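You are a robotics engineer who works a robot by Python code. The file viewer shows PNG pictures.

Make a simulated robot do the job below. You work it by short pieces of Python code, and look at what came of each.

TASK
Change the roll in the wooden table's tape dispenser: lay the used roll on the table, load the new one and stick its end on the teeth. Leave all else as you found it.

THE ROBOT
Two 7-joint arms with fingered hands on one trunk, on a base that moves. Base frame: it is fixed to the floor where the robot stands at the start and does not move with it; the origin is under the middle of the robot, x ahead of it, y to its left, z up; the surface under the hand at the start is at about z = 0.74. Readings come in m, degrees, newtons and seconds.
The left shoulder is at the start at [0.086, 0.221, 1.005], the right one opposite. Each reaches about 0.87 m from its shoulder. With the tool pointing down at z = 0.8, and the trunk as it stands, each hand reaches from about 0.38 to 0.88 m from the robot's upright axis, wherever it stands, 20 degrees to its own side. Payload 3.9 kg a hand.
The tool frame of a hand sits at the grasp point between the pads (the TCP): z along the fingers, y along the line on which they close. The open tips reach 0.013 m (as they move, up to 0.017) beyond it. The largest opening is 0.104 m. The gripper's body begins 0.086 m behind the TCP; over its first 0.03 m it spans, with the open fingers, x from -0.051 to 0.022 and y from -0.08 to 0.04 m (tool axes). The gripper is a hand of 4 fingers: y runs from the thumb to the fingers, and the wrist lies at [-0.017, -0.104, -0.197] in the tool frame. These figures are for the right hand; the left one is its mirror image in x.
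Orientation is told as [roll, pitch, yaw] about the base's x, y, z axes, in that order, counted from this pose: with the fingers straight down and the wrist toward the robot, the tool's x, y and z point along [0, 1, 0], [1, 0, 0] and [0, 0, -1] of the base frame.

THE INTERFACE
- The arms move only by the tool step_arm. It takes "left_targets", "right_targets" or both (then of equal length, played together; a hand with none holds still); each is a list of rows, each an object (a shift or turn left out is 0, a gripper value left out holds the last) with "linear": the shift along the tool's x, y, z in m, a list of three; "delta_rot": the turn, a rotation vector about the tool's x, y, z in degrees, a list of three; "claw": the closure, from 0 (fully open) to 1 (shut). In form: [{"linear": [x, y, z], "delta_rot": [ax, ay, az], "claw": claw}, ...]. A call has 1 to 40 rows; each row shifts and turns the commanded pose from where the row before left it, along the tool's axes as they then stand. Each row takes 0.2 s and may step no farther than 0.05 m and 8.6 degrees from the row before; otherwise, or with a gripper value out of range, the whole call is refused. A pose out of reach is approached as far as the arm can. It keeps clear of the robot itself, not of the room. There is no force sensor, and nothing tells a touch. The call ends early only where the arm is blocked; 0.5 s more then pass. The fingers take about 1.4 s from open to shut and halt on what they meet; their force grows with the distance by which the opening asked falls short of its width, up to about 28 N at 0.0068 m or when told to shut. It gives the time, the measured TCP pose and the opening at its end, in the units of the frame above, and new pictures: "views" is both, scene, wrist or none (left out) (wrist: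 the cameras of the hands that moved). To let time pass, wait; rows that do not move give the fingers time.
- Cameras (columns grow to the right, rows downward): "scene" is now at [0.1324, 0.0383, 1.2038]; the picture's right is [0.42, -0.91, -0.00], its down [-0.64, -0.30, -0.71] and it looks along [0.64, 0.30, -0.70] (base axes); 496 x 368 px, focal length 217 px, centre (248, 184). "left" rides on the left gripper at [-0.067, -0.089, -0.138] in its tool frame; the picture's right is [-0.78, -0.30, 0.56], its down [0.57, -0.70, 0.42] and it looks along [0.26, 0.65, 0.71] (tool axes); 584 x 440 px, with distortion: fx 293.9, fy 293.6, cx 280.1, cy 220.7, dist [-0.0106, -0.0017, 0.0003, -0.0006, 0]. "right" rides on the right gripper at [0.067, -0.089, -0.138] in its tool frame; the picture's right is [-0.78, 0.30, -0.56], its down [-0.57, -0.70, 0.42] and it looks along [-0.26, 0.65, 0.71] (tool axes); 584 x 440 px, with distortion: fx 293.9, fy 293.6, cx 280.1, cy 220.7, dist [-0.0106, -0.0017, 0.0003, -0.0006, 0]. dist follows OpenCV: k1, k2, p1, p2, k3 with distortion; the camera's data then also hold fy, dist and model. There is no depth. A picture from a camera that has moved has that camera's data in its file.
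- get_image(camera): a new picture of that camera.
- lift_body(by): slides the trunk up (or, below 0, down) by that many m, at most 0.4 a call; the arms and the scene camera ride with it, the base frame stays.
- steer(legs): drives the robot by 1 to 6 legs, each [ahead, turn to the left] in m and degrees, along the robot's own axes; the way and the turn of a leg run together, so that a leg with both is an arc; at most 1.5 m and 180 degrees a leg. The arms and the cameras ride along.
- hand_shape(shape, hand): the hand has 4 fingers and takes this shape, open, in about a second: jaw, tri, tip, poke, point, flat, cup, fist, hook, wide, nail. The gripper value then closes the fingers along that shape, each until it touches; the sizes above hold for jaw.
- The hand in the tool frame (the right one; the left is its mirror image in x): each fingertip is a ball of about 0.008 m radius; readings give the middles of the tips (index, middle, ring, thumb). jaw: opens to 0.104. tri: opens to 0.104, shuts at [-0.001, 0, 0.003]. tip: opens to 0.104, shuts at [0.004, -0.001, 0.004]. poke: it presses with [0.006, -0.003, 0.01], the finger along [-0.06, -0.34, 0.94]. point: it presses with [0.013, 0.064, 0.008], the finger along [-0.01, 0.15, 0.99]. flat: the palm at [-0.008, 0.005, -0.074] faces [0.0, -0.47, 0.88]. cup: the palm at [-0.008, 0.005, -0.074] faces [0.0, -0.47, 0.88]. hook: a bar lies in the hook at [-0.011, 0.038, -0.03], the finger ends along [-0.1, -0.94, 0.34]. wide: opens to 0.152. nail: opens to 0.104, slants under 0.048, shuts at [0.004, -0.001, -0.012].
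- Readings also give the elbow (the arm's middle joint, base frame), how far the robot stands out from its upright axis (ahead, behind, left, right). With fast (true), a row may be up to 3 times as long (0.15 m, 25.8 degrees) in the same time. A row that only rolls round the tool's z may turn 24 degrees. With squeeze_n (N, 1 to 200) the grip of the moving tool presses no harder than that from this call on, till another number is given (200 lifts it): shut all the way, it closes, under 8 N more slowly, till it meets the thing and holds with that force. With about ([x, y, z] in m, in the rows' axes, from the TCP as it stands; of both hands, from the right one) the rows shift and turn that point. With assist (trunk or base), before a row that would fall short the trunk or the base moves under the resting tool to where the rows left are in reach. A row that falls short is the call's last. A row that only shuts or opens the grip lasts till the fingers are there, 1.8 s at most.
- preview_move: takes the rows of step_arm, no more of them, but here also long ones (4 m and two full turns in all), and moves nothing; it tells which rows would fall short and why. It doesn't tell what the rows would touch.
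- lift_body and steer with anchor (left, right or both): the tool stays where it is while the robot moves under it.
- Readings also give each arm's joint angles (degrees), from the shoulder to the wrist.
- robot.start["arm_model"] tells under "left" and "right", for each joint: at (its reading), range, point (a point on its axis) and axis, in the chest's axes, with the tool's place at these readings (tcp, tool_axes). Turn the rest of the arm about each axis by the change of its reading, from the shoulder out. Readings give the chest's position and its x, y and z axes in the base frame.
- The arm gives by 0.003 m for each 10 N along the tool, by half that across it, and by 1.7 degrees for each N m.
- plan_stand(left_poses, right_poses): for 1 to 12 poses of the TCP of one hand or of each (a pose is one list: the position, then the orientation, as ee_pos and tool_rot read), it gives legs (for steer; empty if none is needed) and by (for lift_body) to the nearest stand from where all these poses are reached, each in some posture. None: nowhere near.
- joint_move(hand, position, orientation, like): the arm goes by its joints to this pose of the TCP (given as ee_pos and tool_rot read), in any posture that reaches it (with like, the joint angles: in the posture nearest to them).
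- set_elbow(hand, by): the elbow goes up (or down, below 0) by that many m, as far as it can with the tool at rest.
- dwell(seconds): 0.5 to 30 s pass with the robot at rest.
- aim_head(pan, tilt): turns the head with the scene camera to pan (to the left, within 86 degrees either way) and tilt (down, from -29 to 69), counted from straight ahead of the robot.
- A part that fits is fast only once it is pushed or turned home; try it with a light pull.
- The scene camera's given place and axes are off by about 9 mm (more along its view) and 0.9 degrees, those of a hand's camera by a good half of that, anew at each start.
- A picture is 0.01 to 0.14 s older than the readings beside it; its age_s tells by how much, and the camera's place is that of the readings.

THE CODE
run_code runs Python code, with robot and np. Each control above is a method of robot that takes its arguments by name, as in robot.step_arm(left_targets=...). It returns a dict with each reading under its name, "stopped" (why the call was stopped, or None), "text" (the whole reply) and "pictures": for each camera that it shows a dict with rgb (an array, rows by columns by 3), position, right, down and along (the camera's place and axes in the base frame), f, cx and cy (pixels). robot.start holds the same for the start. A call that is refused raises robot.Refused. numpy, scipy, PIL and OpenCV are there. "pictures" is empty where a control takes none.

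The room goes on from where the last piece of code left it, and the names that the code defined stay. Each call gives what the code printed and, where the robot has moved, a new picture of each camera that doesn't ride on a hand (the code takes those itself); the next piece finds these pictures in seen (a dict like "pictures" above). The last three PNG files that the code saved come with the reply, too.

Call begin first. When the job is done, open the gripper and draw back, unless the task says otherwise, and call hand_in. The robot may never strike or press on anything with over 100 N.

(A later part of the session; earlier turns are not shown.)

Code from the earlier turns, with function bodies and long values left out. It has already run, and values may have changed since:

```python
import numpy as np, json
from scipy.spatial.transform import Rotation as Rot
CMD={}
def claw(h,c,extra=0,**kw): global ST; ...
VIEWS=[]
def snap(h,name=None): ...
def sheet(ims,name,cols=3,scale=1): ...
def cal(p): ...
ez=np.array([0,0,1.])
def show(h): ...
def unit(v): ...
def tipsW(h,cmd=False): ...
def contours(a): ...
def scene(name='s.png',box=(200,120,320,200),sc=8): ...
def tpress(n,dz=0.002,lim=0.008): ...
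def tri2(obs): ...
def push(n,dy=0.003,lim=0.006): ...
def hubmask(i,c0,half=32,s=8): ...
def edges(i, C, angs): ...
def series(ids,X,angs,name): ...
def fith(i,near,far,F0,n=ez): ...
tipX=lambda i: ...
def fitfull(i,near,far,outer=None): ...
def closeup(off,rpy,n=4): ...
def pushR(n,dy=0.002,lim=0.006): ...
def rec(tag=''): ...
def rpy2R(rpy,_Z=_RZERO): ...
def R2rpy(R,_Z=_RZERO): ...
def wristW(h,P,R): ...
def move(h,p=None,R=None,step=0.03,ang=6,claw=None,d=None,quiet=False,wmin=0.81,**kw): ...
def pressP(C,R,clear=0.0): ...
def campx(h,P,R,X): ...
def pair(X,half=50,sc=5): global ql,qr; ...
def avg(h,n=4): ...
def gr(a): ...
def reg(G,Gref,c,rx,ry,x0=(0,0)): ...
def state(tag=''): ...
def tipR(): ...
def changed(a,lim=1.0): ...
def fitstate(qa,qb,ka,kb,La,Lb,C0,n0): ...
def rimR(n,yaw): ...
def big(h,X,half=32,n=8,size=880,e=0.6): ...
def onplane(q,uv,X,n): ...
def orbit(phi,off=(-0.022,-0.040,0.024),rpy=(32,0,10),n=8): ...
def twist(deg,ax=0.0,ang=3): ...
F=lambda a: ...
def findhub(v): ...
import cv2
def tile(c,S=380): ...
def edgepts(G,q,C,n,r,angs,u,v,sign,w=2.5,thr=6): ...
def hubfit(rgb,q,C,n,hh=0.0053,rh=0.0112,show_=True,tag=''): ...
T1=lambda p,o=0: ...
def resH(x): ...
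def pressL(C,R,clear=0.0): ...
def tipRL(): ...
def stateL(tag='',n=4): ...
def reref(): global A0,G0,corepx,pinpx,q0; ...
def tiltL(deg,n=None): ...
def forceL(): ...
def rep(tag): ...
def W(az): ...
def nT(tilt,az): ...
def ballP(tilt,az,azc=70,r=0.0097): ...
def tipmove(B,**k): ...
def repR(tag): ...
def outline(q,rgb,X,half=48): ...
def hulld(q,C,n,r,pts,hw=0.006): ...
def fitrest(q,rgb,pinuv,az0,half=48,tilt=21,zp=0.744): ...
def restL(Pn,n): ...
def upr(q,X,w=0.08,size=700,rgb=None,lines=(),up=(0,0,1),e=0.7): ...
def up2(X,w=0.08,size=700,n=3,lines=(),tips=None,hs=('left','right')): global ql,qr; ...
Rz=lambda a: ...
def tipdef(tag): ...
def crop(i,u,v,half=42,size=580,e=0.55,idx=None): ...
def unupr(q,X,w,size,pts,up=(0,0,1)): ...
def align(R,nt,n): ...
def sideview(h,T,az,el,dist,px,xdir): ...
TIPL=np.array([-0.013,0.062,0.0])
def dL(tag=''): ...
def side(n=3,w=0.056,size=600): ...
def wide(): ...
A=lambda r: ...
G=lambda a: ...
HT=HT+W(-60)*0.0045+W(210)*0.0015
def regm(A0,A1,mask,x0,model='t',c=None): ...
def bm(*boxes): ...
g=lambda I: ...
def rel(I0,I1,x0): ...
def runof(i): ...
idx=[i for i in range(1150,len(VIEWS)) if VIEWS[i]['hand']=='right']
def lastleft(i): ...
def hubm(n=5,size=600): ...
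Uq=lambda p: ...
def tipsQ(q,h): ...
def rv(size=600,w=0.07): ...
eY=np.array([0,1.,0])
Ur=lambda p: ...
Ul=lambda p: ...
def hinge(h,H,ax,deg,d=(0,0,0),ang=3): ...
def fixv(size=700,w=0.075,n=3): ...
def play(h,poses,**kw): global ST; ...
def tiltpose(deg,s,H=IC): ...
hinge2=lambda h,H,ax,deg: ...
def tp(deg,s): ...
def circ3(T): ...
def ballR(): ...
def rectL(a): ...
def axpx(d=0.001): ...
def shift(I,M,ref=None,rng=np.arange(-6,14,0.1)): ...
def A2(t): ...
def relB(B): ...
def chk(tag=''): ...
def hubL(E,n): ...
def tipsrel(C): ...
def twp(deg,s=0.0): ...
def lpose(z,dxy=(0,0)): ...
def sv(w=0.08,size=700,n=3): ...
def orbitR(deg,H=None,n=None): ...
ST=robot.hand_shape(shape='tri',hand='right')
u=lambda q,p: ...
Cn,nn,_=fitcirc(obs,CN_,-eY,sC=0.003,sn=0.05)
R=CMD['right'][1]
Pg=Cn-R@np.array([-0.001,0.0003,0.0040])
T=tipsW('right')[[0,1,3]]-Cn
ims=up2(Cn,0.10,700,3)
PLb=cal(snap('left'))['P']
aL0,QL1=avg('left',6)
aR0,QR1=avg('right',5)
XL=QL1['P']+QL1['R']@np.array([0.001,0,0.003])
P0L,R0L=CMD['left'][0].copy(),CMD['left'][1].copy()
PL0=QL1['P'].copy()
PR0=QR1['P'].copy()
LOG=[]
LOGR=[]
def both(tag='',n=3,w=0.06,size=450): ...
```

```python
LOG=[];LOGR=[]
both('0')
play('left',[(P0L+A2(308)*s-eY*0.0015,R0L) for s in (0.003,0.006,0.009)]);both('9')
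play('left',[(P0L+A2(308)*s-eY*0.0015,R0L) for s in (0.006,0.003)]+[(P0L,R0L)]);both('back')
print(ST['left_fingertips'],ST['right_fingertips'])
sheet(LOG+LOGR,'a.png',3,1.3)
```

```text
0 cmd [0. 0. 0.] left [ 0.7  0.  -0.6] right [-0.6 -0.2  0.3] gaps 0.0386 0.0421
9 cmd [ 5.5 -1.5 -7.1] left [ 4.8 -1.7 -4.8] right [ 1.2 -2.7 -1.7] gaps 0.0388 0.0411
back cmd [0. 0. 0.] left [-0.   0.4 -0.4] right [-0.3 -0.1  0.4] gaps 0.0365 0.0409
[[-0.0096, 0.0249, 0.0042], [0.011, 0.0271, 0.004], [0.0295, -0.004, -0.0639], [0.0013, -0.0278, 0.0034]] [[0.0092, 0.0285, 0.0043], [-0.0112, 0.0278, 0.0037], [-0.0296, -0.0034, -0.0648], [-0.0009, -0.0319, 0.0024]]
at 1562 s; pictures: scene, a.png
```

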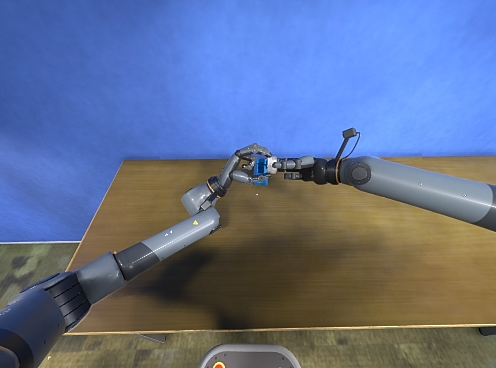

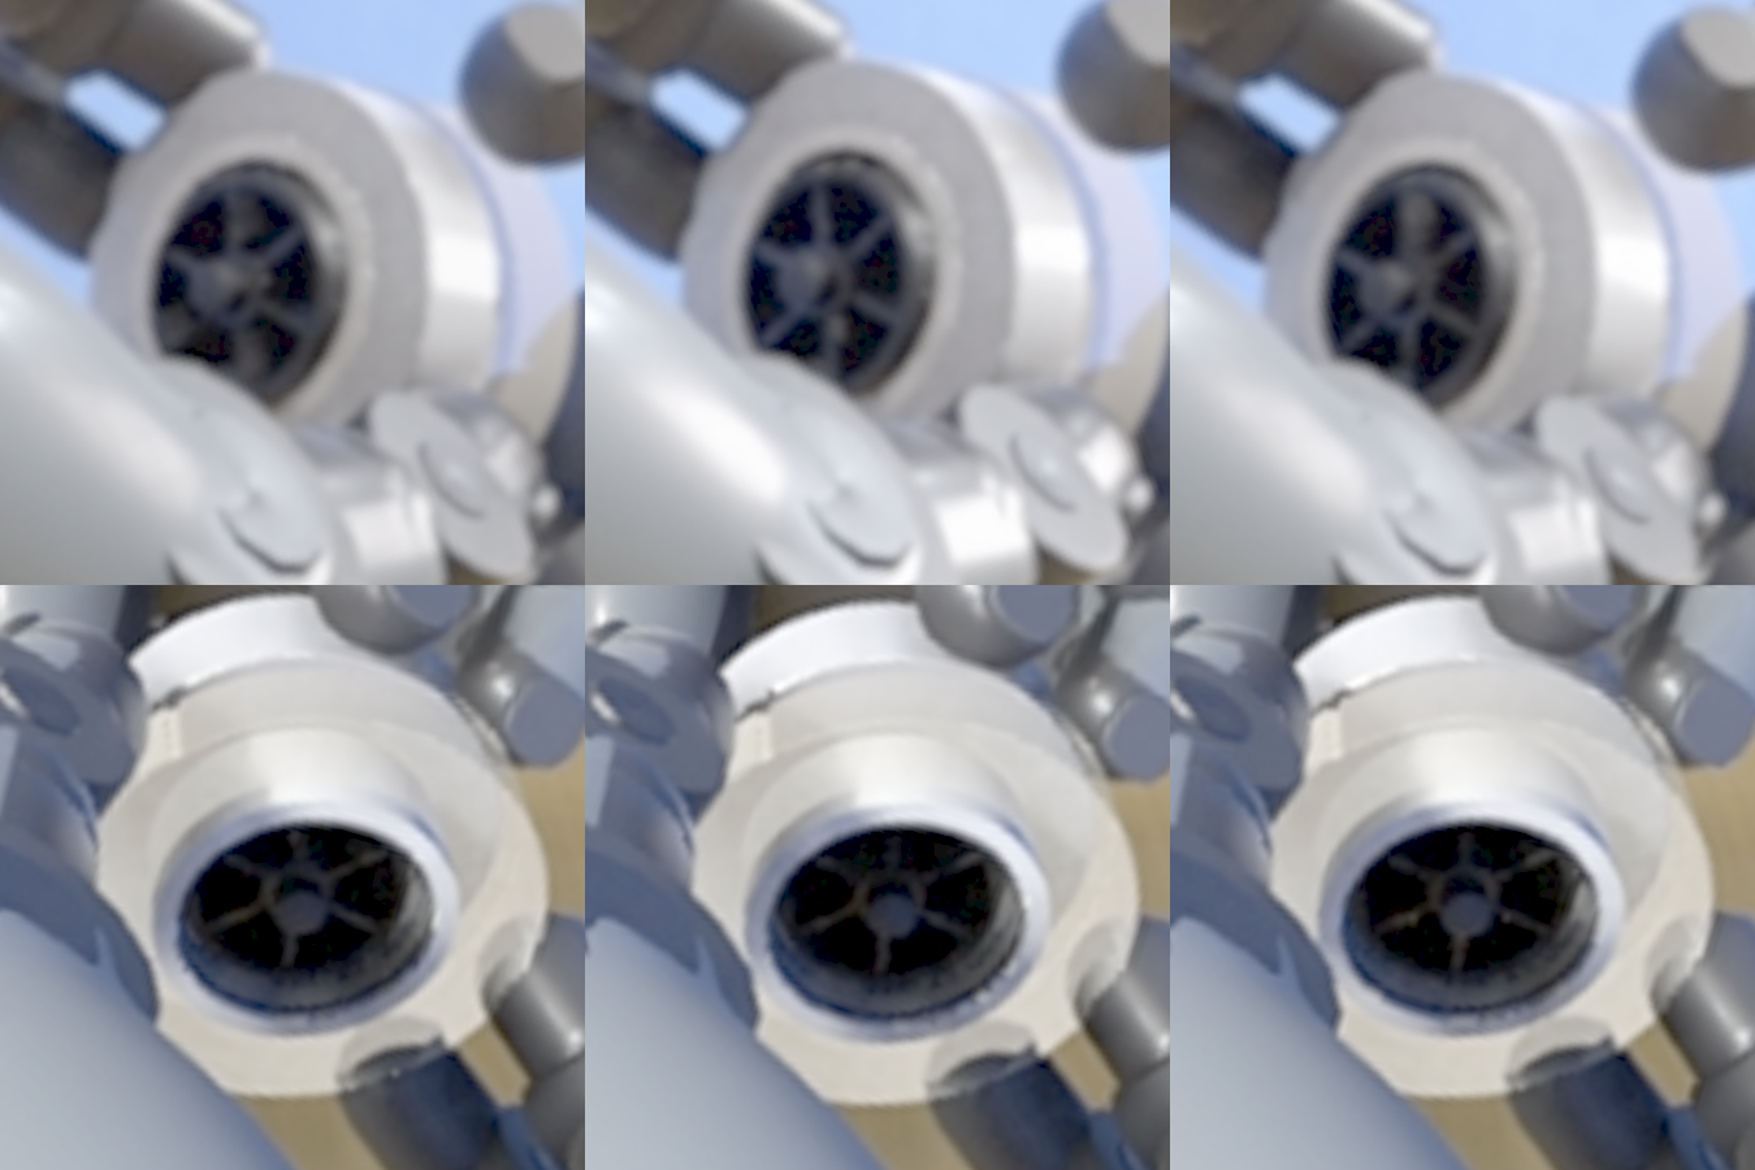

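```python
D1=A2(40);om=np.cross(D1,eY);IC=np.array([0.7000,-0.0555,0.9395])
def tpl(deg,s,ax=None):
    ax=om if ax is None else ax
    Q=Rot.from_rotvec(ax*np.radians(deg)).as_matrix();return IC+Q@(P0L-IC)+eY*s,Q@R0L
aL0,QL1=avg('left',6);aR0,QR1=avg('right',6);XL=QL1['P']+QL1['R']@np.array([0.001,0,0.003]);PL0=QL1['P'].copy();PR0=QR1['P'].copy()
def mk(q,X,a): return cv2.cvtColor(upr(q,X,0.06,360,a,e=0.45),cv2.COLOR_RGB2GRAY).astype(np.float32)
def topx(q,X,Y):
    d=unit(X-q['position']);r=unit(np.cross(d,ez));u_=np.cross(r,d);D=np.linalg.norm(X-q['position'])
    Y=np.atleast_2d(Y)-q['position'];Y=Y*(D/(Y@d))[:,None]+q['position']-X
    return np.c_[Y@r+0.03,0.03-Y@u_]/0.06*360
def trk(I,I0,M,rng=28):
    ys,xs=np.where(M);y0,y1,x0,x1=ys.min(),ys.max()+1,xs.min(),xs.max()+1
    J=np.pad(I,rng,'edge')[y0:y1+2*rng,x0:x1+2*rng]
    res=cv2.matchTemplate(J,I0[y0:y1,x0:x1],cv2.TM_CCOEFF_NORMED,mask=M[y0:y1,x0:x1].astype(np.float32))
    res=np.nan_to_num(res);j,i=np.unravel_index(res.argmax(),res.shape);return np.array([i-rng,j-rng],float),float(res.max())
yy,xx=np.mgrid[:360,:360]
IL0=mk(QL1,XL,aL0);IR0=mk(QR1,Cn,aR0)
def ell(cx,cy,a,b): return ((xx-cx)/a)**2+((yy-cy)/b)**2
MLh=ell(143,178,36,44)<1
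MLr=(ell(158,178,58,76)>1.15)&(ell(158,178,74,94)<1.2)&(yy<190)
MRh=ell(183,192,42,34)<1
MRr=(ell(186,203,78,62)>0.95)&(ell(186,203,98,82)<1)&(xx>130)
vL=(topx(QL1,XL,XL+eY*0.007)-topx(QL1,XL,XL+eY*0.006))[0];vR=(topx(QR1,Cn,Cn+eY*0.001)-topx(QR1,Cn,Cn))[0]
def both(tag='',n=3,size=450):
    a,q=avg('left',n);ar,qq=avg('right',n)
    LOG.append(upr(QL1,XL,0.06,size,a,e=0.45));LOGR.append(upr(QR1,Cn,0.06,size,ar,e=0.45))
    I=mk(QL1,XL,a);J=mk(QR1,Cn,ar)
    h,c1=trk(I,IL0,MLh);r,c2=trk(I,IL0,MLr);h2,c3=trk(J,IR0,MRh);r2,c4=trk(J,IR0,MRr)
    f=lambda d,v:d@v/(v@v)
    print(tag,'| hub out of used %.1f (%.2f) | out of new %.1f (%.2f) | used in grip %.1f new in grip %.1f'%(-f(h-r,vL),c1,f(h2-r2,vR),c3,-f(r,vL),f(r2,vR)),'L',np.round((q['P']-PL0)*1000,1),'R',np.round((qq['P']-PR0)*1000,1))
vis=[np.dstack([np.where(m1,255,I),np.where(m2,200,I),I]).astype(np.uint8) for I,m1,m2 in((IL0,MLh,MLr),(IR0,MRh,MRr))]
sheet(vis,'b.png',2)
LOG=[];LOGR=[]
both('0')
play('left',[tpl(2,0.001),tpl(5,0.0025)]);both('5,2.5')
play('left',[tpl(2,0.0028),tpl(6,0.004)]);both('6,4')
sheet(LOG+LOGR,'a.png',3,1.2)
```

```text
0 | hub out of used -0.0 (0.98) | out of new 0.0 (0.99) | used in grip -0.0 new in grip 0.0 L [0. 0. 0.] R [0. 0. 0.]
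5,2.5 | hub out of used -0.3 (0.89) | out of new 2.5 (0.91) | used in grip 0.3 new in grip 0.8 L [-0.3  2.4 -0.6] R [ 0.1  0.2 -0.2]
6,4 | hub out of used -0.3 (0.94) | out of new 3.1 (0.85) | used in grip 0.8 new in grip 1.3 L [-0.8  3.8 -0.4] R [-0.   0.3  0. ]
at 1563 s; pictures: scene, b.png, a.png
```

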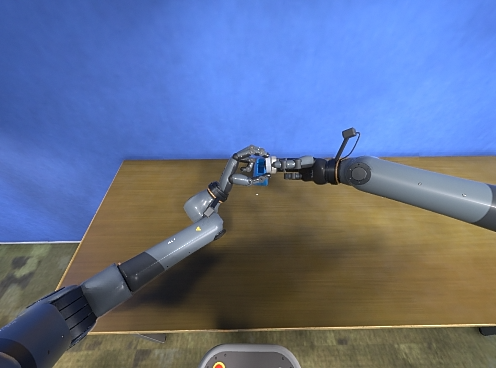

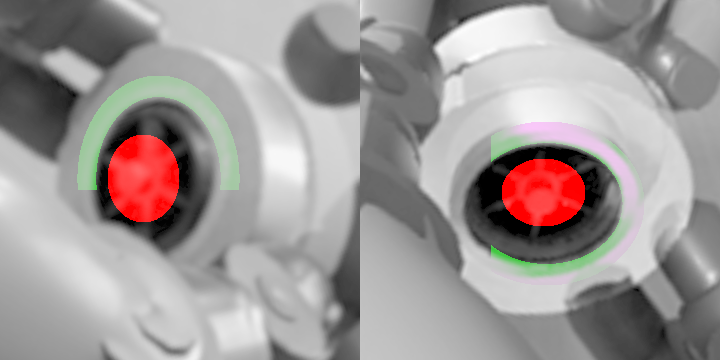

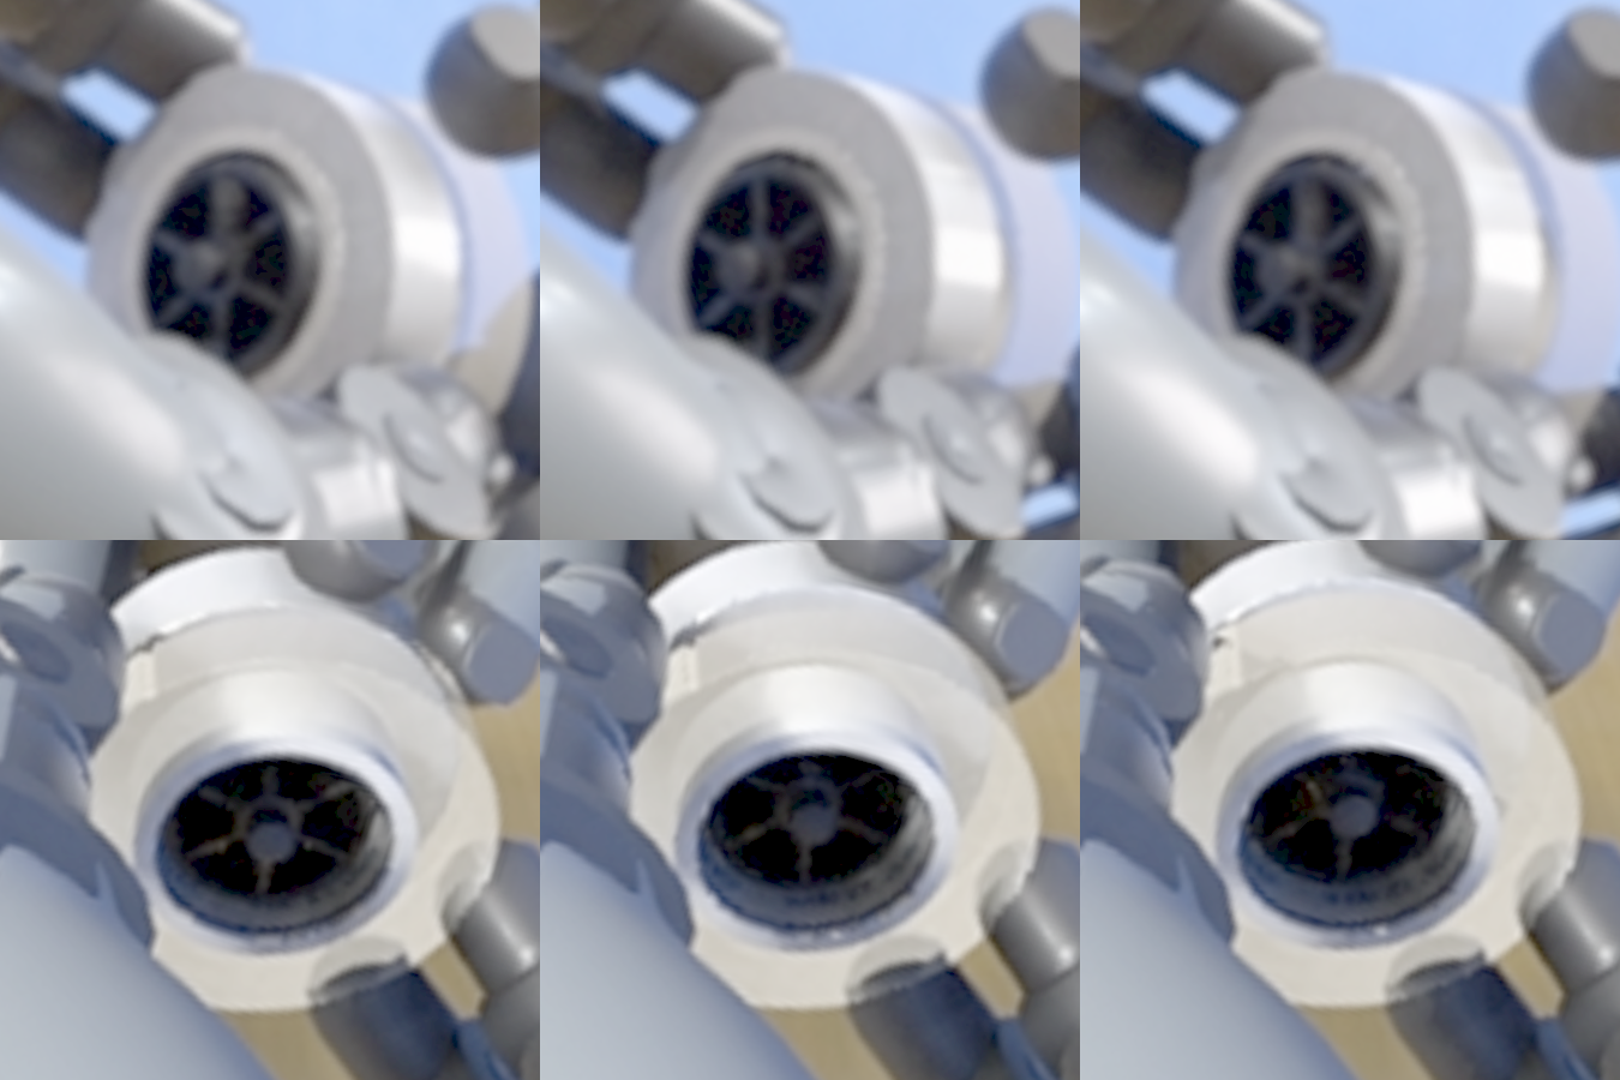

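```python
def axo(az): return np.cross(A2(az),eY)
LOG=[];LOGR=[]
play('left',[tpl(3,0.003),tpl(0,0.0015),tpl(0,-0.0007)]);both('closed')
for az in (308,):
    ax=axo(az)
    play('left',[tpl(3,0.001,ax),tpl(6,0.0025,ax)]);both('%d 6,2.5'%az)
    play('left',[tpl(3,0.003,ax),tpl(8,0.004,ax)]);both('%d 8,4'%az)
sheet(LOG+LOGR,'a.png',3,1.2)
```

```text
closed | hub out of used -0.0 (0.84) | out of new 1.7 (0.93) | used in grip 0.3 new in grip 0.8 L [ 0.6 -0.  -0.2] R [ 0.2 -0.2 -0.3]
308 6,2.5 | hub out of used -0.2 (0.91) | out of new 1.1 (0.90) | used in grip 0.5 new in grip 0.6 L [-0.9  2.5  1.2] R [-0.1  0.8 -0. ]
308 8,4 | hub out of used -0.0 (0.91) | out of new 3.5 (0.84) | used in grip 0.5 new in grip 0.3 L [-1.5  3.9  1.7] R [ 0.5  0.1 -0.4]
at 1566 s; pictures: scene, a.png
```

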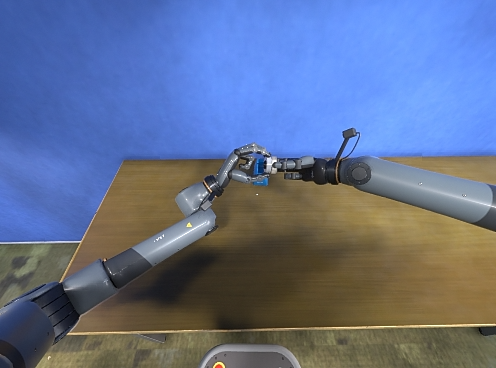

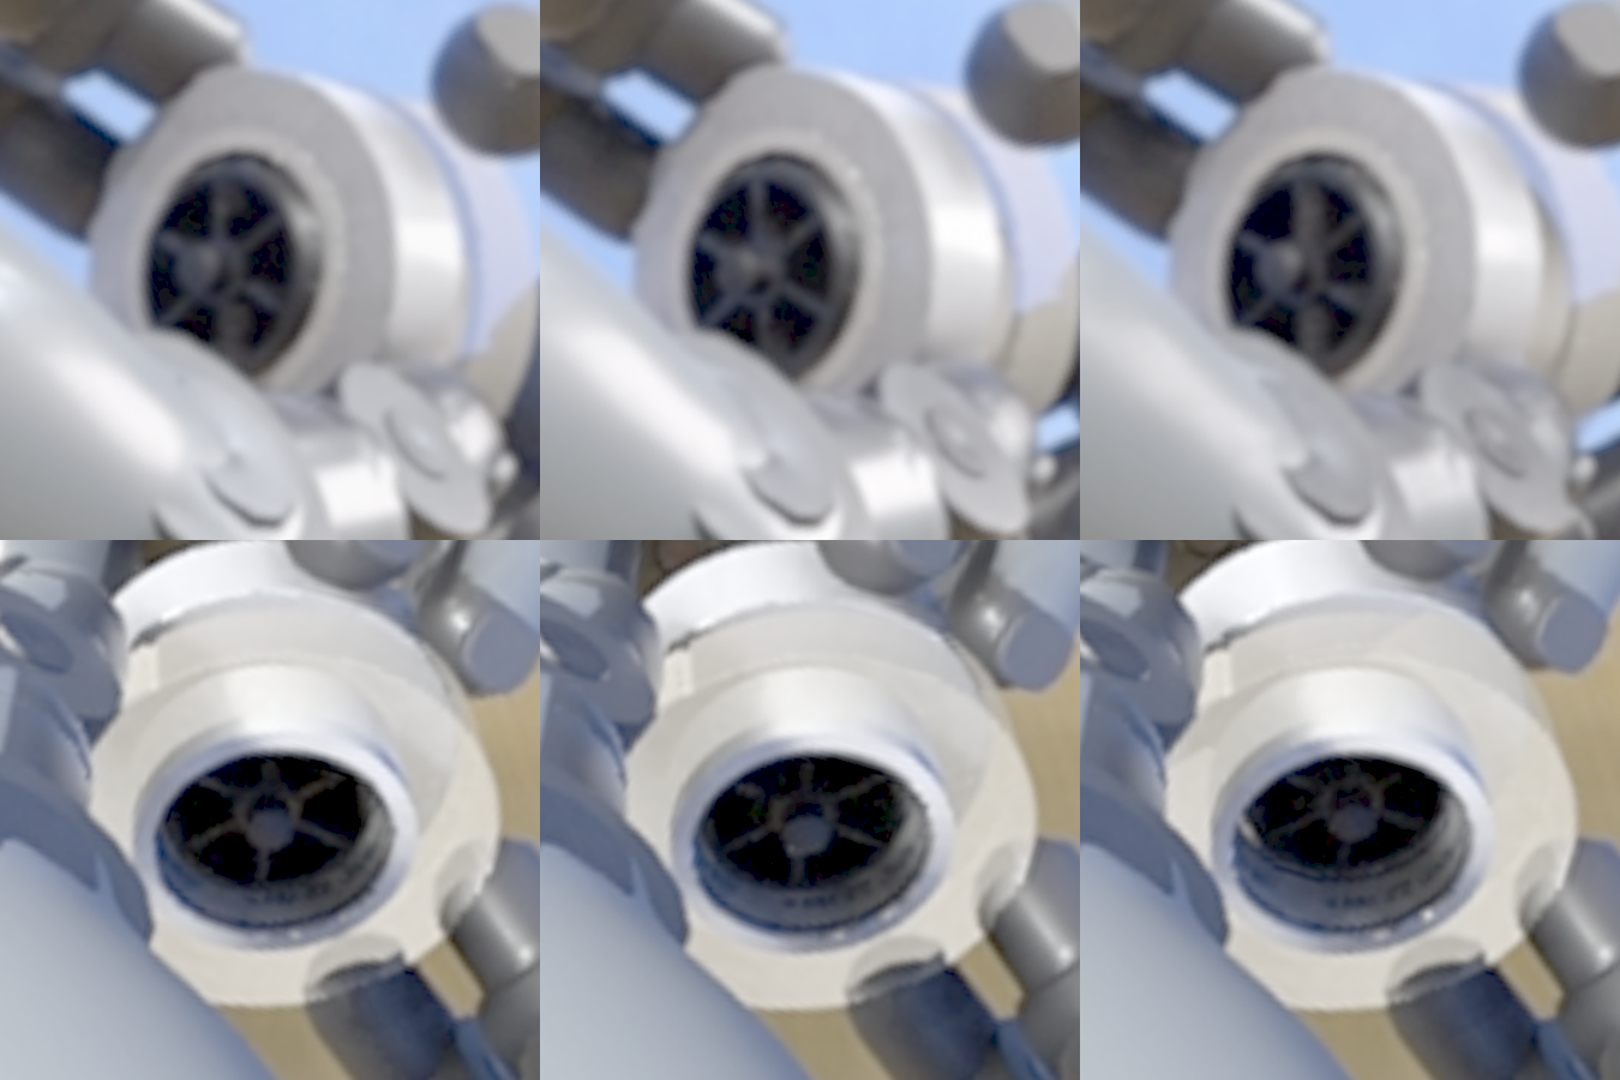

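```python
print(len(VIEWS),VIEWS[-1].keys())
last=None;segs=[]
for i,v in enumerate(VIEWS):
    if 'cmd' not in v: continue
    key=(v['hand'],tuple(np.round(v['cmd'][0],2)),tuple(np.round(R2rpy(v['cmd'][1])/10)))
    segs.append((i,v['hand'],np.round(v['cmd'][0],4),np.round(R2rpy(v['cmd'][1]))))
idx=[s for s in segs if s[1]=='left' and 20<s[3][1]<35 and abs(s[3][0])<10]
prevk=None
for s in idx:
    k=tuple(s[2])
    if k!=prevk: print(s);prevk=k
```

```text
2097 dict_keys(['position', 'right', 'down', 'along', 'f', 'cx', 'cy', 'fy', 'dist', 'model', 'age_s', 'rgb', 'hand', 'cmd', 'meas'])
Traceback (most recent call last):
  File "code394", line 5, in <module>
    key=(v['hand'],tuple(np.round(v['cmd'][0],2)),tuple(np.round(R2rpy(v['cmd'][1])/10)))
                                  ~~~~~~~~^^^
TypeError: 'NoneType' object is not subscriptable
at 1566 s; pictures: none, as the robot has not moved
```

```python
segs=[(i,v['hand'],np.round(v['cmd'][0],4),np.round(R2rpy(v['cmd'][1]))) for i,v in enumerate(VIEWS) if v.get('cmd') is not None]
idx=[s for s in segs if s[1]=='left' and 15<s[3][1]<35 and abs(s[3][0])<12]
prevk=None
for s in idx:
    k=tuple(s[2])
    if k!=prevk:
        q=cal(VIEWS[s[0]]);print(s[0],s[3],'ball',np.round(q['P']+q['R']@TIPL,4));prevk=k
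i0,i1=idx[0][0],idx[-1][0]
prevk=None
for s in segs:
    if s[1]=='right' and i0-250<s[0]<i1+120:
        k=tuple(np.round(s[2],3))
        if k!=prevk: print('R',s[0],s[2],s[3],np.round(VIEWS[s[0]]['position'],3));prevk=k
```

```text
567] [ 0.  0. 62.] [0.556 0.055 0.908]
R 461 [0.6553 0.1017 0.7552] [ 0.  0. 62.] [0.554 0.055 0.908]
R 465 [0.6553 0.1017 0.7537] [ 0.  0. 62.] [0.553 0.055 0.908]
R 469 [0.6553 0.1017 0.7522] [ 0.  0. 62.] [0.554 0.055 0.908]
R 475 [0.6553 0.1017 0.7692] [ 0.  0. 62.] [0.556 0.053 0.911]
R 485 [0.6553 0.1017 0.7662] [ 0.  0. 62.] [0.555 0.055 0.91 ]
R 489 [0.6553 0.1017 0.7632] [ 0.  0. 62.] [0.554 0.054 0.91 ]
R 493 [0.6553 0.1017 0.7602] [ 0.  0. 62.] [0.554 0.054 0.91 ]
R 499 [0.6553 0.1017 0.7704] [ 0.  0. 62.] [0.556 0.054 0.91 ]
R 509 [0.6553 0.1017 0.7684] [ 0.  0. 62.] [0.555 0.054 0.911]
R 513 [0.6553 0.1017 0.7664] [ 0.  0. 62.] [0.555 0.054 0.909]
R 517 [0.6553 0.1017 0.7644] [ 0.  0. 62.] [0.554 0.055 0.91 ]
R 521 [0.6553 0.1017 0.7624] [ 0.  0. 62.] [0.554 0.054 0.908]
R 525 [0.6553 0.1017 0.7604] [ 0.  0. 62.] [0.554 0.054 0.909]
R 529 [0.6553 0.1017 0.7584] [ 0.  0. 62.] [0.554 0.054 0.909]
R 535 [0.6553 0.1017 0.7568] [ 0.  0. 62.] [0.554 0.055 0.909]
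R 539 [0.6553 0.1017 0.7552] [ 0.  0. 62.] [0.553 0.055 0.907]
R 543 [0.6553 0.1017 0.7536] [ 0.  0. 62.] [0.553 0.054 0.907]
R 547 [0.6553 0.1017 0.752 ] [ 0.  0. 62.] [0.553 0.054 0.907]
R 553 [0.6553 0.1017 0.7688] [ 0.  0. 62.] [0.554 0.054 0.91 ]
R 568 [0.6553 0.1017 0.8108] [ 0.  0. 62.] [0.554 0.055 0.95 ]
R 570 [0.6553 0.1017 0.7696] [ 0.  0. 62.] [0.554 0.053 0.91 ]
R 572 [0.6553 0.1017 0.8046] [ 0.  0. 62.] [0.553 0.053 0.945]
R 586 [0.6534 0.0872 0.776 ] [20. -1. -5.] [0.564 0.112 0.93 ]
R 598 [0.6548 0.0905 0.7602] [20. -1. -5.] [0.565 0.114 0.913]
R 612 [0.6547 0.0895 0.7631] [20. -1. -5.] [0.564 0.114 0.917]
R 614 [0.6546 0.0885 0.7659] [20. -1. -5.] [0.563 0.112 0.919]
R 616 [0.6544 0.0875 0.7687] [20. -1. -5.] [0.565 0.112 0.922]
R 617 [0.657 0.1   0.766] [ 0.  0. 10.] [0.557 0.149 0.907]
R 623 [0.657 0.1   0.764] [ 0.  0. 10.] [0.557 0.149 0.906]
R 627 [0.657 0.1   0.762] [ 0.  0. 10.] [0.558 0.15  0.902]
R 633 [0.657 0.1   0.76 ] [ 0.  0. 10.] [0.558 0.149 0.901]
R 637 [0.657 0.1   0.758] [ 0.  0. 10.] [0.557 0.15  0.9  ]
R 643 [0.657 0.1   0.756] [ 0.  0. 10.] [0.557 0.149 0.901]
R 647 [0.657 0.1   0.754] [ 0.  0. 10.] [0.557 0.149 0.9  ]
R 653 [0.657  0.1    0.7605] [ 0.  0. 10.] [0.558 0.149 0.9  ]
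R 665 [ 0.7001 -0.005   0.9413] [90. 45.  0.] [ 0.687 -0.143  1.053]
R 678 [ 0.7001 -0.065   0.9413] [90. 45.  0.] [ 0.687 -0.204  1.055]
R 679 [ 0.7622 -0.0675  0.8528] [ 0.  0. 10.] [ 0.665 -0.018  0.995]
R 683 [ 0.7567 -0.0238  0.8264] [25.  0. 10.] [ 0.669 -0.036  0.982]
R 687 [ 0.7536 -0.0106  0.8252] [32.  0. 10.] [ 0.67  -0.043  0.978]
R 695 [ 0.7211 -0.0106  0.8161] [35. 15. 10.] [ 0.679 -0.043  0.986]
R 703 [ 0.6918 -0.0106  0.8153] [37. 28. 11.] [ 0.689 -0.042  0.993]
R 711 [ 0.6653 -0.0106  0.8204] [40. 39. 13.] [ 0.698 -0.043  0.994]
R 720 [ 0.7031 -0.0389  0.9454] [90. 45.  0.] [ 0.69  -0.176  1.057]
R 722 [ 0.7003 -0.0178  0.9398] [90. 45.  0.] [ 0.686 -0.157  1.053]
R 724 [ 0.7003 -0.0148  0.9398] [90. 45.  0.] [ 0.686 -0.154  1.052]
R 741 [ 0.6997 -0.0268  0.9399] [90. 20.  0.] [ 0.64  -0.164  1.036]
R 750 [ 0.6997 -0.0668  0.9399] [90. 40.  0.] [ 0.675 -0.206  1.051]
R 751 [ 0.6966 -0.0168  0.9347] [90. 40.  0.] [ 0.673 -0.156  1.046]
R 756 [ 0.6988 -0.0013  0.9335] [90. 40.  0.] [ 0.675 -0.14   1.043]
R 760 [0.6988 0.0017 0.9335] [90. 40.  0.] [ 0.675 -0.138  1.044]
R 762 [0.6995 0.0007 0.9333] [90. 32.  0.] [ 0.662 -0.138  1.039]
R 764 [ 0.7002 -0.0013  0.9333] [90. 24.  0.] [ 0.647 -0.138  1.033]
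R 766 [ 0.7002 -0.0028  0.9333] [90. 24.  0.] [ 0.647 -0.141  1.034]
R 768 [ 0.7002 -0.0043  0.9333] [90. 24.  0.] [ 0.647 -0.143  1.034]
R 770 [ 0.7002 -0.0058  0.9333] [90. 24.  0.] [ 0.646 -0.142  1.033]
R 772 [ 0.7002 -0.0073  0.9333] [90. 24.  0.] [ 0.646 -0.142  1.033]
R 774 [ 0.7002 -0.0088  0.9333] [90. 24.  0.] [ 0.648 -0.147  1.033]
R 776 [ 0.675  -0.075   0.8235] [ 62. -15. -10.] [ 0.543 -0.145  0.923]
R 942 [ 0.6521 -0.0115  0.7894] [ 0.  5. 60.] [ 0.556 -0.046  0.935]
R 944 [ 0.6525 -0.0108  0.7806] [ 0.  5. 60.] [ 0.556 -0.044  0.927]
R 946 [ 0.6525 -0.0108  0.7778] [ 0.  5. 60.] [ 0.557 -0.044  0.924]
R 948 [ 0.6586 -0.0053  0.7754] [ 0.  5. 60.] [ 0.563 -0.038  0.921]
R 950 [ 0.6665 -0.0051  0.7743] [ 0.  5. 60.] [ 0.57  -0.039  0.918]
R 951 [ 0.6667 -0.0047  0.7723] [ 0.  5. 60.] [ 0.572 -0.039  0.919]
R 952 [ 0.6668 -0.0043  0.7703] [ 0.  5. 60.] [ 0.571 -0.038  0.916]
R 953 [ 0.6669 -0.004   0.7683] [ 0.  5. 60.] [ 0.572 -0.037  0.915]
R 965 [ 0.6667 -0.0044  0.7665] [ 0.  5. 60.] [ 0.57  -0.037  0.914]
R 968 [ 0.6665 -0.0048  0.7647] [ 0.  5. 60.] [ 0.57  -0.038  0.913]
R 971 [ 0.6663 -0.0052  0.7629] [ 0.  5. 60.] [ 0.57  -0.039  0.911]
R 974 [ 0.6663 -0.0052  0.7607] [ 0.  5. 60.] [ 0.569 -0.039  0.906]
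R 977 [ 0.6663 -0.0052  0.7585] [ 0.  5. 60.] [ 0.571 -0.039  0.904]
R 980 [ 0.6663 -0.0052  0.7563] [ 0.  5. 60.] [ 0.569 -0.038  0.902]
R 984 [ 0.6663 -0.0052  0.8063] [ 0.  5. 60.] [ 0.57  -0.038  0.954]
R 1014 [ 0.6322 -0.0463  0.7837] [ 0.  5. 60.] [ 0.536 -0.08   0.929]
R 1024 [ 0.6332 -0.0465  0.7797] [ 0.  5. 60.] [ 0.538 -0.081  0.926]
R 1027 [ 0.6332 -0.0465  0.7777] [ 0.  5. 60.] [ 0.536 -0.079  0.924]
R 1030 [ 0.6332 -0.0465  0.7757] [ 0.  5. 60.] [ 0.538 -0.078  0.923]
R 1033 [ 0.6332 -0.0465  0.7737] [ 0.  5. 60.] [ 0.536 -0.081  0.921]
R 1036 [ 0.6332 -0.0465  0.7717] [ 0.  5. 60.] [ 0.536 -0.08   0.918]
R 1041 [ 0.6332 -0.0465  0.7697] [ 0.  5. 60.] [ 0.537 -0.08   0.917]
R 1046 [ 0.6332 -0.0465  0.7677] [ 0.  5. 60.] [ 0.535 -0.081  0.916]
R 1051 [ 0.6332 -0.0465  0.7657] [ 0.  5. 60.] [ 0.535 -0.08   0.914]
R 1056 [ 0.6332 -0.0465  0.7637] [ 0.  5. 60.] [ 0.534 -0.08   0.914]
R 1061 [ 0.6332 -0.0476  0.7615] [ 0.  5. 60.] [ 0.534 -0.083  0.912]
R 1066 [ 0.6332 -0.0487  0.7593] [ 0.  5. 60.] [ 0.534 -0.084  0.91 ]
R 1071 [ 0.6332 -0.0498  0.7571] [ 0.  5. 60.] [ 0.536 -0.081  0.903]
R 1082 [ 0.6632 -0.0548  0.8071] [ 0.  5. 60.] [ 0.566 -0.09   0.953]
R 1088 [ 0.6982 -0.0668  0.8121] [ 0.  5. 60.] [ 0.602 -0.1    0.956]
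R 1102 [ 0.6889 -0.0073  0.7812] [-21.   0.  61.] [ 0.548 -0.032  0.886]
R 1109 [ 0.6958 -0.0111  0.7611] [-21.   0.  61.] [ 0.552 -0.036  0.867]
R 1113 [ 0.6957 -0.0121  0.8012] [ 0.  0. 61.] [ 0.593 -0.056  0.941]
R 1116 [ 0.5986 -0.1512  0.8028] [ 0.  0. 36.] [ 0.488 -0.15   0.942]
R 1120 [ 0.5986 -0.1512  0.7798] [ 0.  0. 36.] [ 0.486 -0.15   0.918]
R 1132 [ 0.6021 -0.1489  0.7776] [-2. -6. 36.] [ 0.474 -0.151  0.904]
R 1134 [ 0.6021 -0.1489  0.7696] [-2. -6. 36.] [ 0.475 -0.15   0.894]
R 1136 [ 0.6021 -0.1489  0.7646] [-2. -6. 36.] [ 0.475 -0.15   0.893]
R 1138 [ 0.6021 -0.1489  0.7666] [-2. -6. 36.] [ 0.475 -0.15   0.893]
R 1140 [ 0.6021 -0.1489  0.8066] [-2. -6. 36.] [ 0.474 -0.151  0.931]
R 1143 [ 0.6272 -0.2335  0.8241] [-36. -43.  52.] [ 0.45  -0.24   0.817]
R 1411 [ 0.6156 -0.1863  0.7933] [45.  6. 13.] [ 0.553 -0.25   0.948]
R 1417 [ 0.6065 -0.1585  0.7501] [45.  6. 13.] [ 0.545 -0.224  0.906]
R 1420 [ 0.606  -0.1565  0.7495] [45.  6. 13.] [ 0.546 -0.22   0.906]
R 1449 [ 0.606  -0.1565  0.7515] [45.  6. 13.] [ 0.545 -0.222  0.906]
R 1453 [ 0.606  -0.1565  0.7535] [45.  6. 13.] [ 0.545 -0.221  0.908]
R 1457 [ 0.606  -0.156   0.7575] [45.  6. 13.] [ 0.545 -0.22   0.913]
R 1461 [ 0.606  -0.156   0.7595] [45.  6. 13.] [ 0.544 -0.222  0.913]
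R 1465 [ 0.606  -0.156   0.7615] [45.  6. 13.] [ 0.544 -0.221  0.914]
R 1470 [ 0.606 -0.156  0.763] [45.  6. 13.] [ 0.546 -0.219  0.921]
R 1473 [ 0.6133 -0.1759  0.8143] [45.  6. 13.] [ 0.553 -0.24   0.97 ]
R 1477 [ 0.6472 -0.2127  0.7776] [-4. 21. 18.] [ 0.592 -0.15   0.934]
R 1494 [ 0.6024 -0.2699  0.8305] [ 62. -15. -10.] [ 0.47  -0.338  0.926]
R 1507 [ 0.7001 -0.0577  0.9413] [90. 45.  0.] [ 0.686 -0.195  1.051]
R 1512 [ 0.6989 -0.0261  0.9436] [90. 45.  0.] [ 0.682 -0.164  1.052]
R 1561 [ 0.6188 -0.1895  0.792 ] [ 0.  0. 30.] [ 0.509 -0.176  0.93 ]
R 1569 [ 0.6188 -0.1895  0.7965] [ 0.  0. 30.] [ 0.509 -0.176  0.934]
R 1572 [ 0.7    -0.034   0.9414] [90. 45.  0.] [ 0.685 -0.171  1.051]
R 1578 [ 0.7    -0.109   0.9414] [90. 45.  0.] [ 0.684 -0.247  1.051]
at 1566 s; pictures: none, as the robot has not moved
```

```python
prevk=None;rows=[]
for s in segs:
    if s[1]=='left' and 1143<s[0]<1411:
        k=tuple(s[2])
        if k!=prevk:
            q=cal(VIEWS[s[0]]);b=q['P']+q['R']@TIPL;d=b-HT;rows.append(s[0])
            print(s[0],s[3],'r %.1f az %.0f h %.1f'%(np.hypot(d[0],d[1])*1000,np.degrees(np.arctan2(d[1],d[0])),d[2]*1000),'cmd z',s[2][2]);prevk=k
def avgrun(i):
    v=VIEWS[i];js=[j for j in range(i,min(i+10,len(VIEWS))) if VIEWS[j]['hand']==v['hand'] and np.linalg.norm(np.array(VIEWS[j]['position'])-v['position'])<1e-6]
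    return np.mean([VIEWS[j]['rgb'].astype(float) for j in js],0),cal(v)
ri=[s[0] for s in segs if s[1]=='right' and 1143<=s[0]<1411]
ims=[]
for i in (ri[0],ri[len(ri)//3],ri[2*len(ri)//3],ri[-12]):
    a,q=avgrun(i);ims.append(upr(q,HT-[0,0,0.004],0.06,600,a,e=0.55))
a,q=avgrun(1477);ims.append(upr(q,HT,0.06,600,a,e=0.5,up=(1,0,0)))
a,q=avgrun(1140);ims.append(upr(q,HT,0.06,600,a,e=0.5))
sheet(ims,'a.png',3)
```

```text
1150 [  0.   5. -60.] r 18.2 az 119 h 21.0 cmd z 0.7987
1160 [  0.   5. -60.] r 19.3 az 120 h 8.7 cmd z 0.7867
1164 [  0.   5. -60.] r 19.3 az 121 h 6.4 cmd z 0.7847
1168 [  0.   5. -60.] r 18.9 az 119 h 5.7 cmd z 0.7827
1172 [  0.   5. -60.] r 19.2 az 119 h 4.1 cmd z 0.7807
1176 [  0.   5. -60.] r 17.5 az 120 h 3.7 cmd z 0.7787
1180 [  0.   5. -60.] r 17.8 az 123 h 4.2 cmd z 0.7767
1184 [  0.   5. -60.] r 18.3 az 120 h 4.5 cmd z 0.7747
1189 [  0.   5. -60.] r 19.4 az 123 h 3.7 cmd z 0.7727
1194 [  0.   5. -60.] r 19.5 az 123 h 1.2 cmd z 0.7707
1199 [  0.   5. -60.] r 18.8 az 122 h 1.8 cmd z 0.7682
1204 [  0.   5. -60.] r 19.6 az 120 h 1.9 cmd z 0.7657
1209 [  0.   5. -60.] r 20.3 az 122 h 2.7 cmd z 0.7632
1224 [  0.   5. -60.] r 19.0 az 120 h 1.8 cmd z 0.7752
1231 [  0.   5. -60.] r 19.7 az 119 h 12.5 cmd z 0.7912
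1240 [ -0.  29. -60.] r 14.2 az 124 h 25.7 cmd z 0.8286
1249 [ -0.  29. -60.] r 10.9 az 124 h 11.0 cmd z 0.8136
1253 [ -0.  29. -60.] r 10.4 az 125 h 7.9 cmd z 0.8106
1257 [ -0.  29. -60.] r 10.2 az 125 h 7.0 cmd z 0.8086
1261 [ -0.  29. -60.] r 9.6 az 123 h 5.9 cmd z 0.8066
1265 [ -0.  29. -60.] r 9.6 az 125 h 4.9 cmd z 0.8046
1270 [ -0.  29. -60.] r 8.6 az 128 h 5.8 cmd z 0.8016
1275 [ -0.  29. -60.] r 8.9 az 125 h 5.9 cmd z 0.7986
1280 [ -0.  29. -60.] r 9.0 az 132 h 5.4 cmd z 0.7956
1285 [ -0.  29. -60.] r 8.1 az 130 h 5.5 cmd z 0.7936
1290 [ -0.  29. -60.] r 10.2 az 129 h 5.9 cmd z 0.7916
1295 [ -0.  29. -60.] r 10.4 az 127 h 6.6 cmd z 0.7896
1325 [ -0.  29. -60.] r 11.5 az 122 h 7.1 cmd z 0.8091
1326 [ -0.  29. -60.] r 11.7 az 124 h 21.2 cmd z 0.8241
1339 [ -0.  29. -60.] r 10.2 az 126 h 23.4 cmd z 0.8281
1343 [ -0.  29. -60.] r 5.3 az -45 h 13.8 cmd z 0.8171
1349 [ -0.  29. -60.] r 6.8 az -47 h 7.5 cmd z 0.8111
1355 [ -0.  29. -60.] r 8.1 az -48 h 7.4 cmd z 0.8091
1361 [ -0.  29. -60.] r 5.7 az -54 h 5.4 cmd z 0.8071
1367 [ -0.  29. -60.] r 6.2 az -50 h 3.8 cmd z 0.8051
1373 [ -0.  29. -60.] r 6.8 az -56 h 3.6 cmd z 0.8031
1379 [ -0.  29. -60.] r 7.3 az -49 h 3.8 cmd z 0.8011
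1385 [ -0.  29. -60.] r 6.0 az -38 h 3.3 cmd z 0.8081
1396 [ -0.  29. -60.] r 35.4 az 4 h 32.9 cmd z 0.8381
1408 [  0.  20. -60.] r 52.5 az 118 h 59.4 cmd z 0.8555
at 1566 s; pictures: a.png
```

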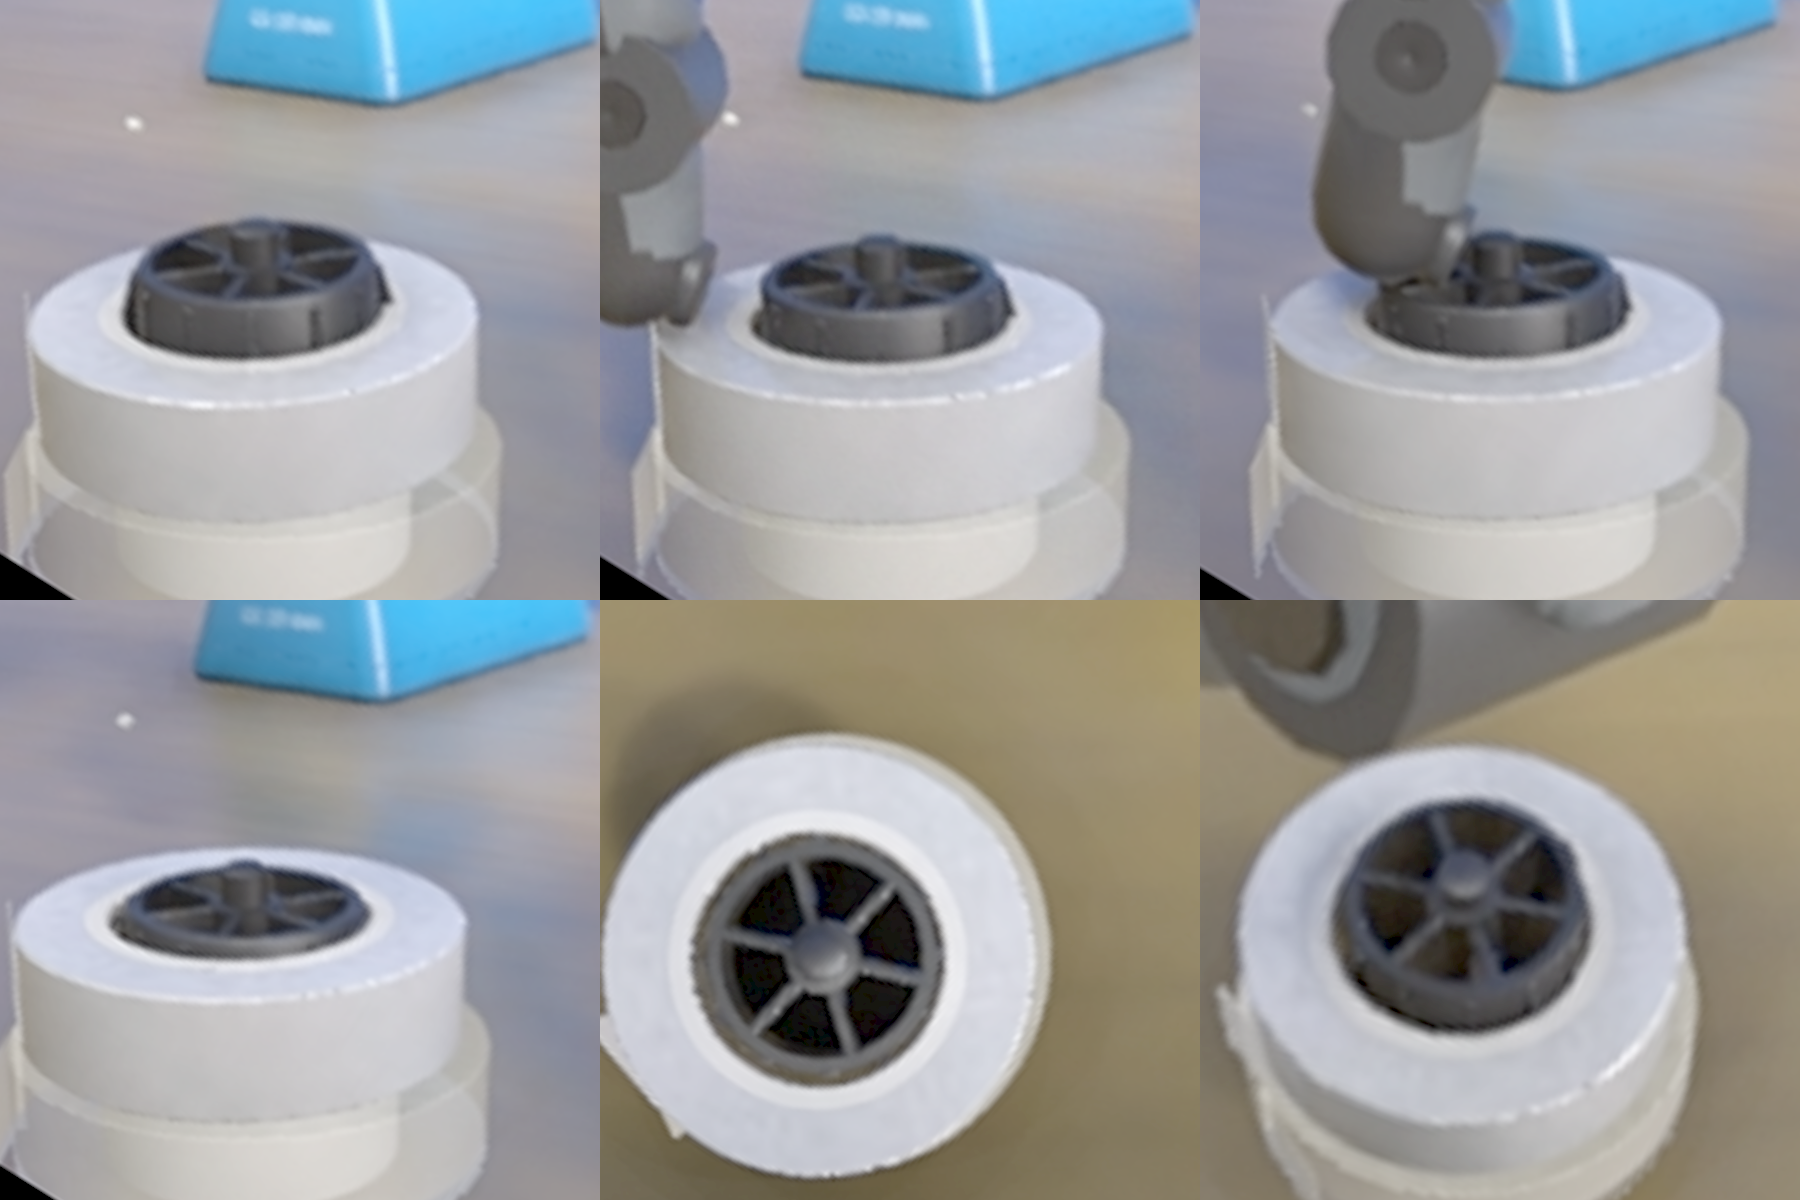

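```python
ims=[]
for i0 in (1339,1343,1349,1355,1361,1367):
    i=[j for j in range(i0-6,i0+6) if VIEWS[j]['hand']=='right']
    i=min(i,key=lambda j:abs(j-i0-0.6))
    js=[j for j in range(i0+1,i0+6) if VIEWS[j]['hand']=='right'] or [i]
    a=np.mean([VIEWS[j]['rgb'].astype(float) for j in js],0);ims.append(upr(cal(VIEWS[js[0]]),HT-[0,0,0.002],0.045,600,a,e=0.55))
sheet(ims,'a.png',3)
```

```text
at 1566 s; pictures: a.png
```

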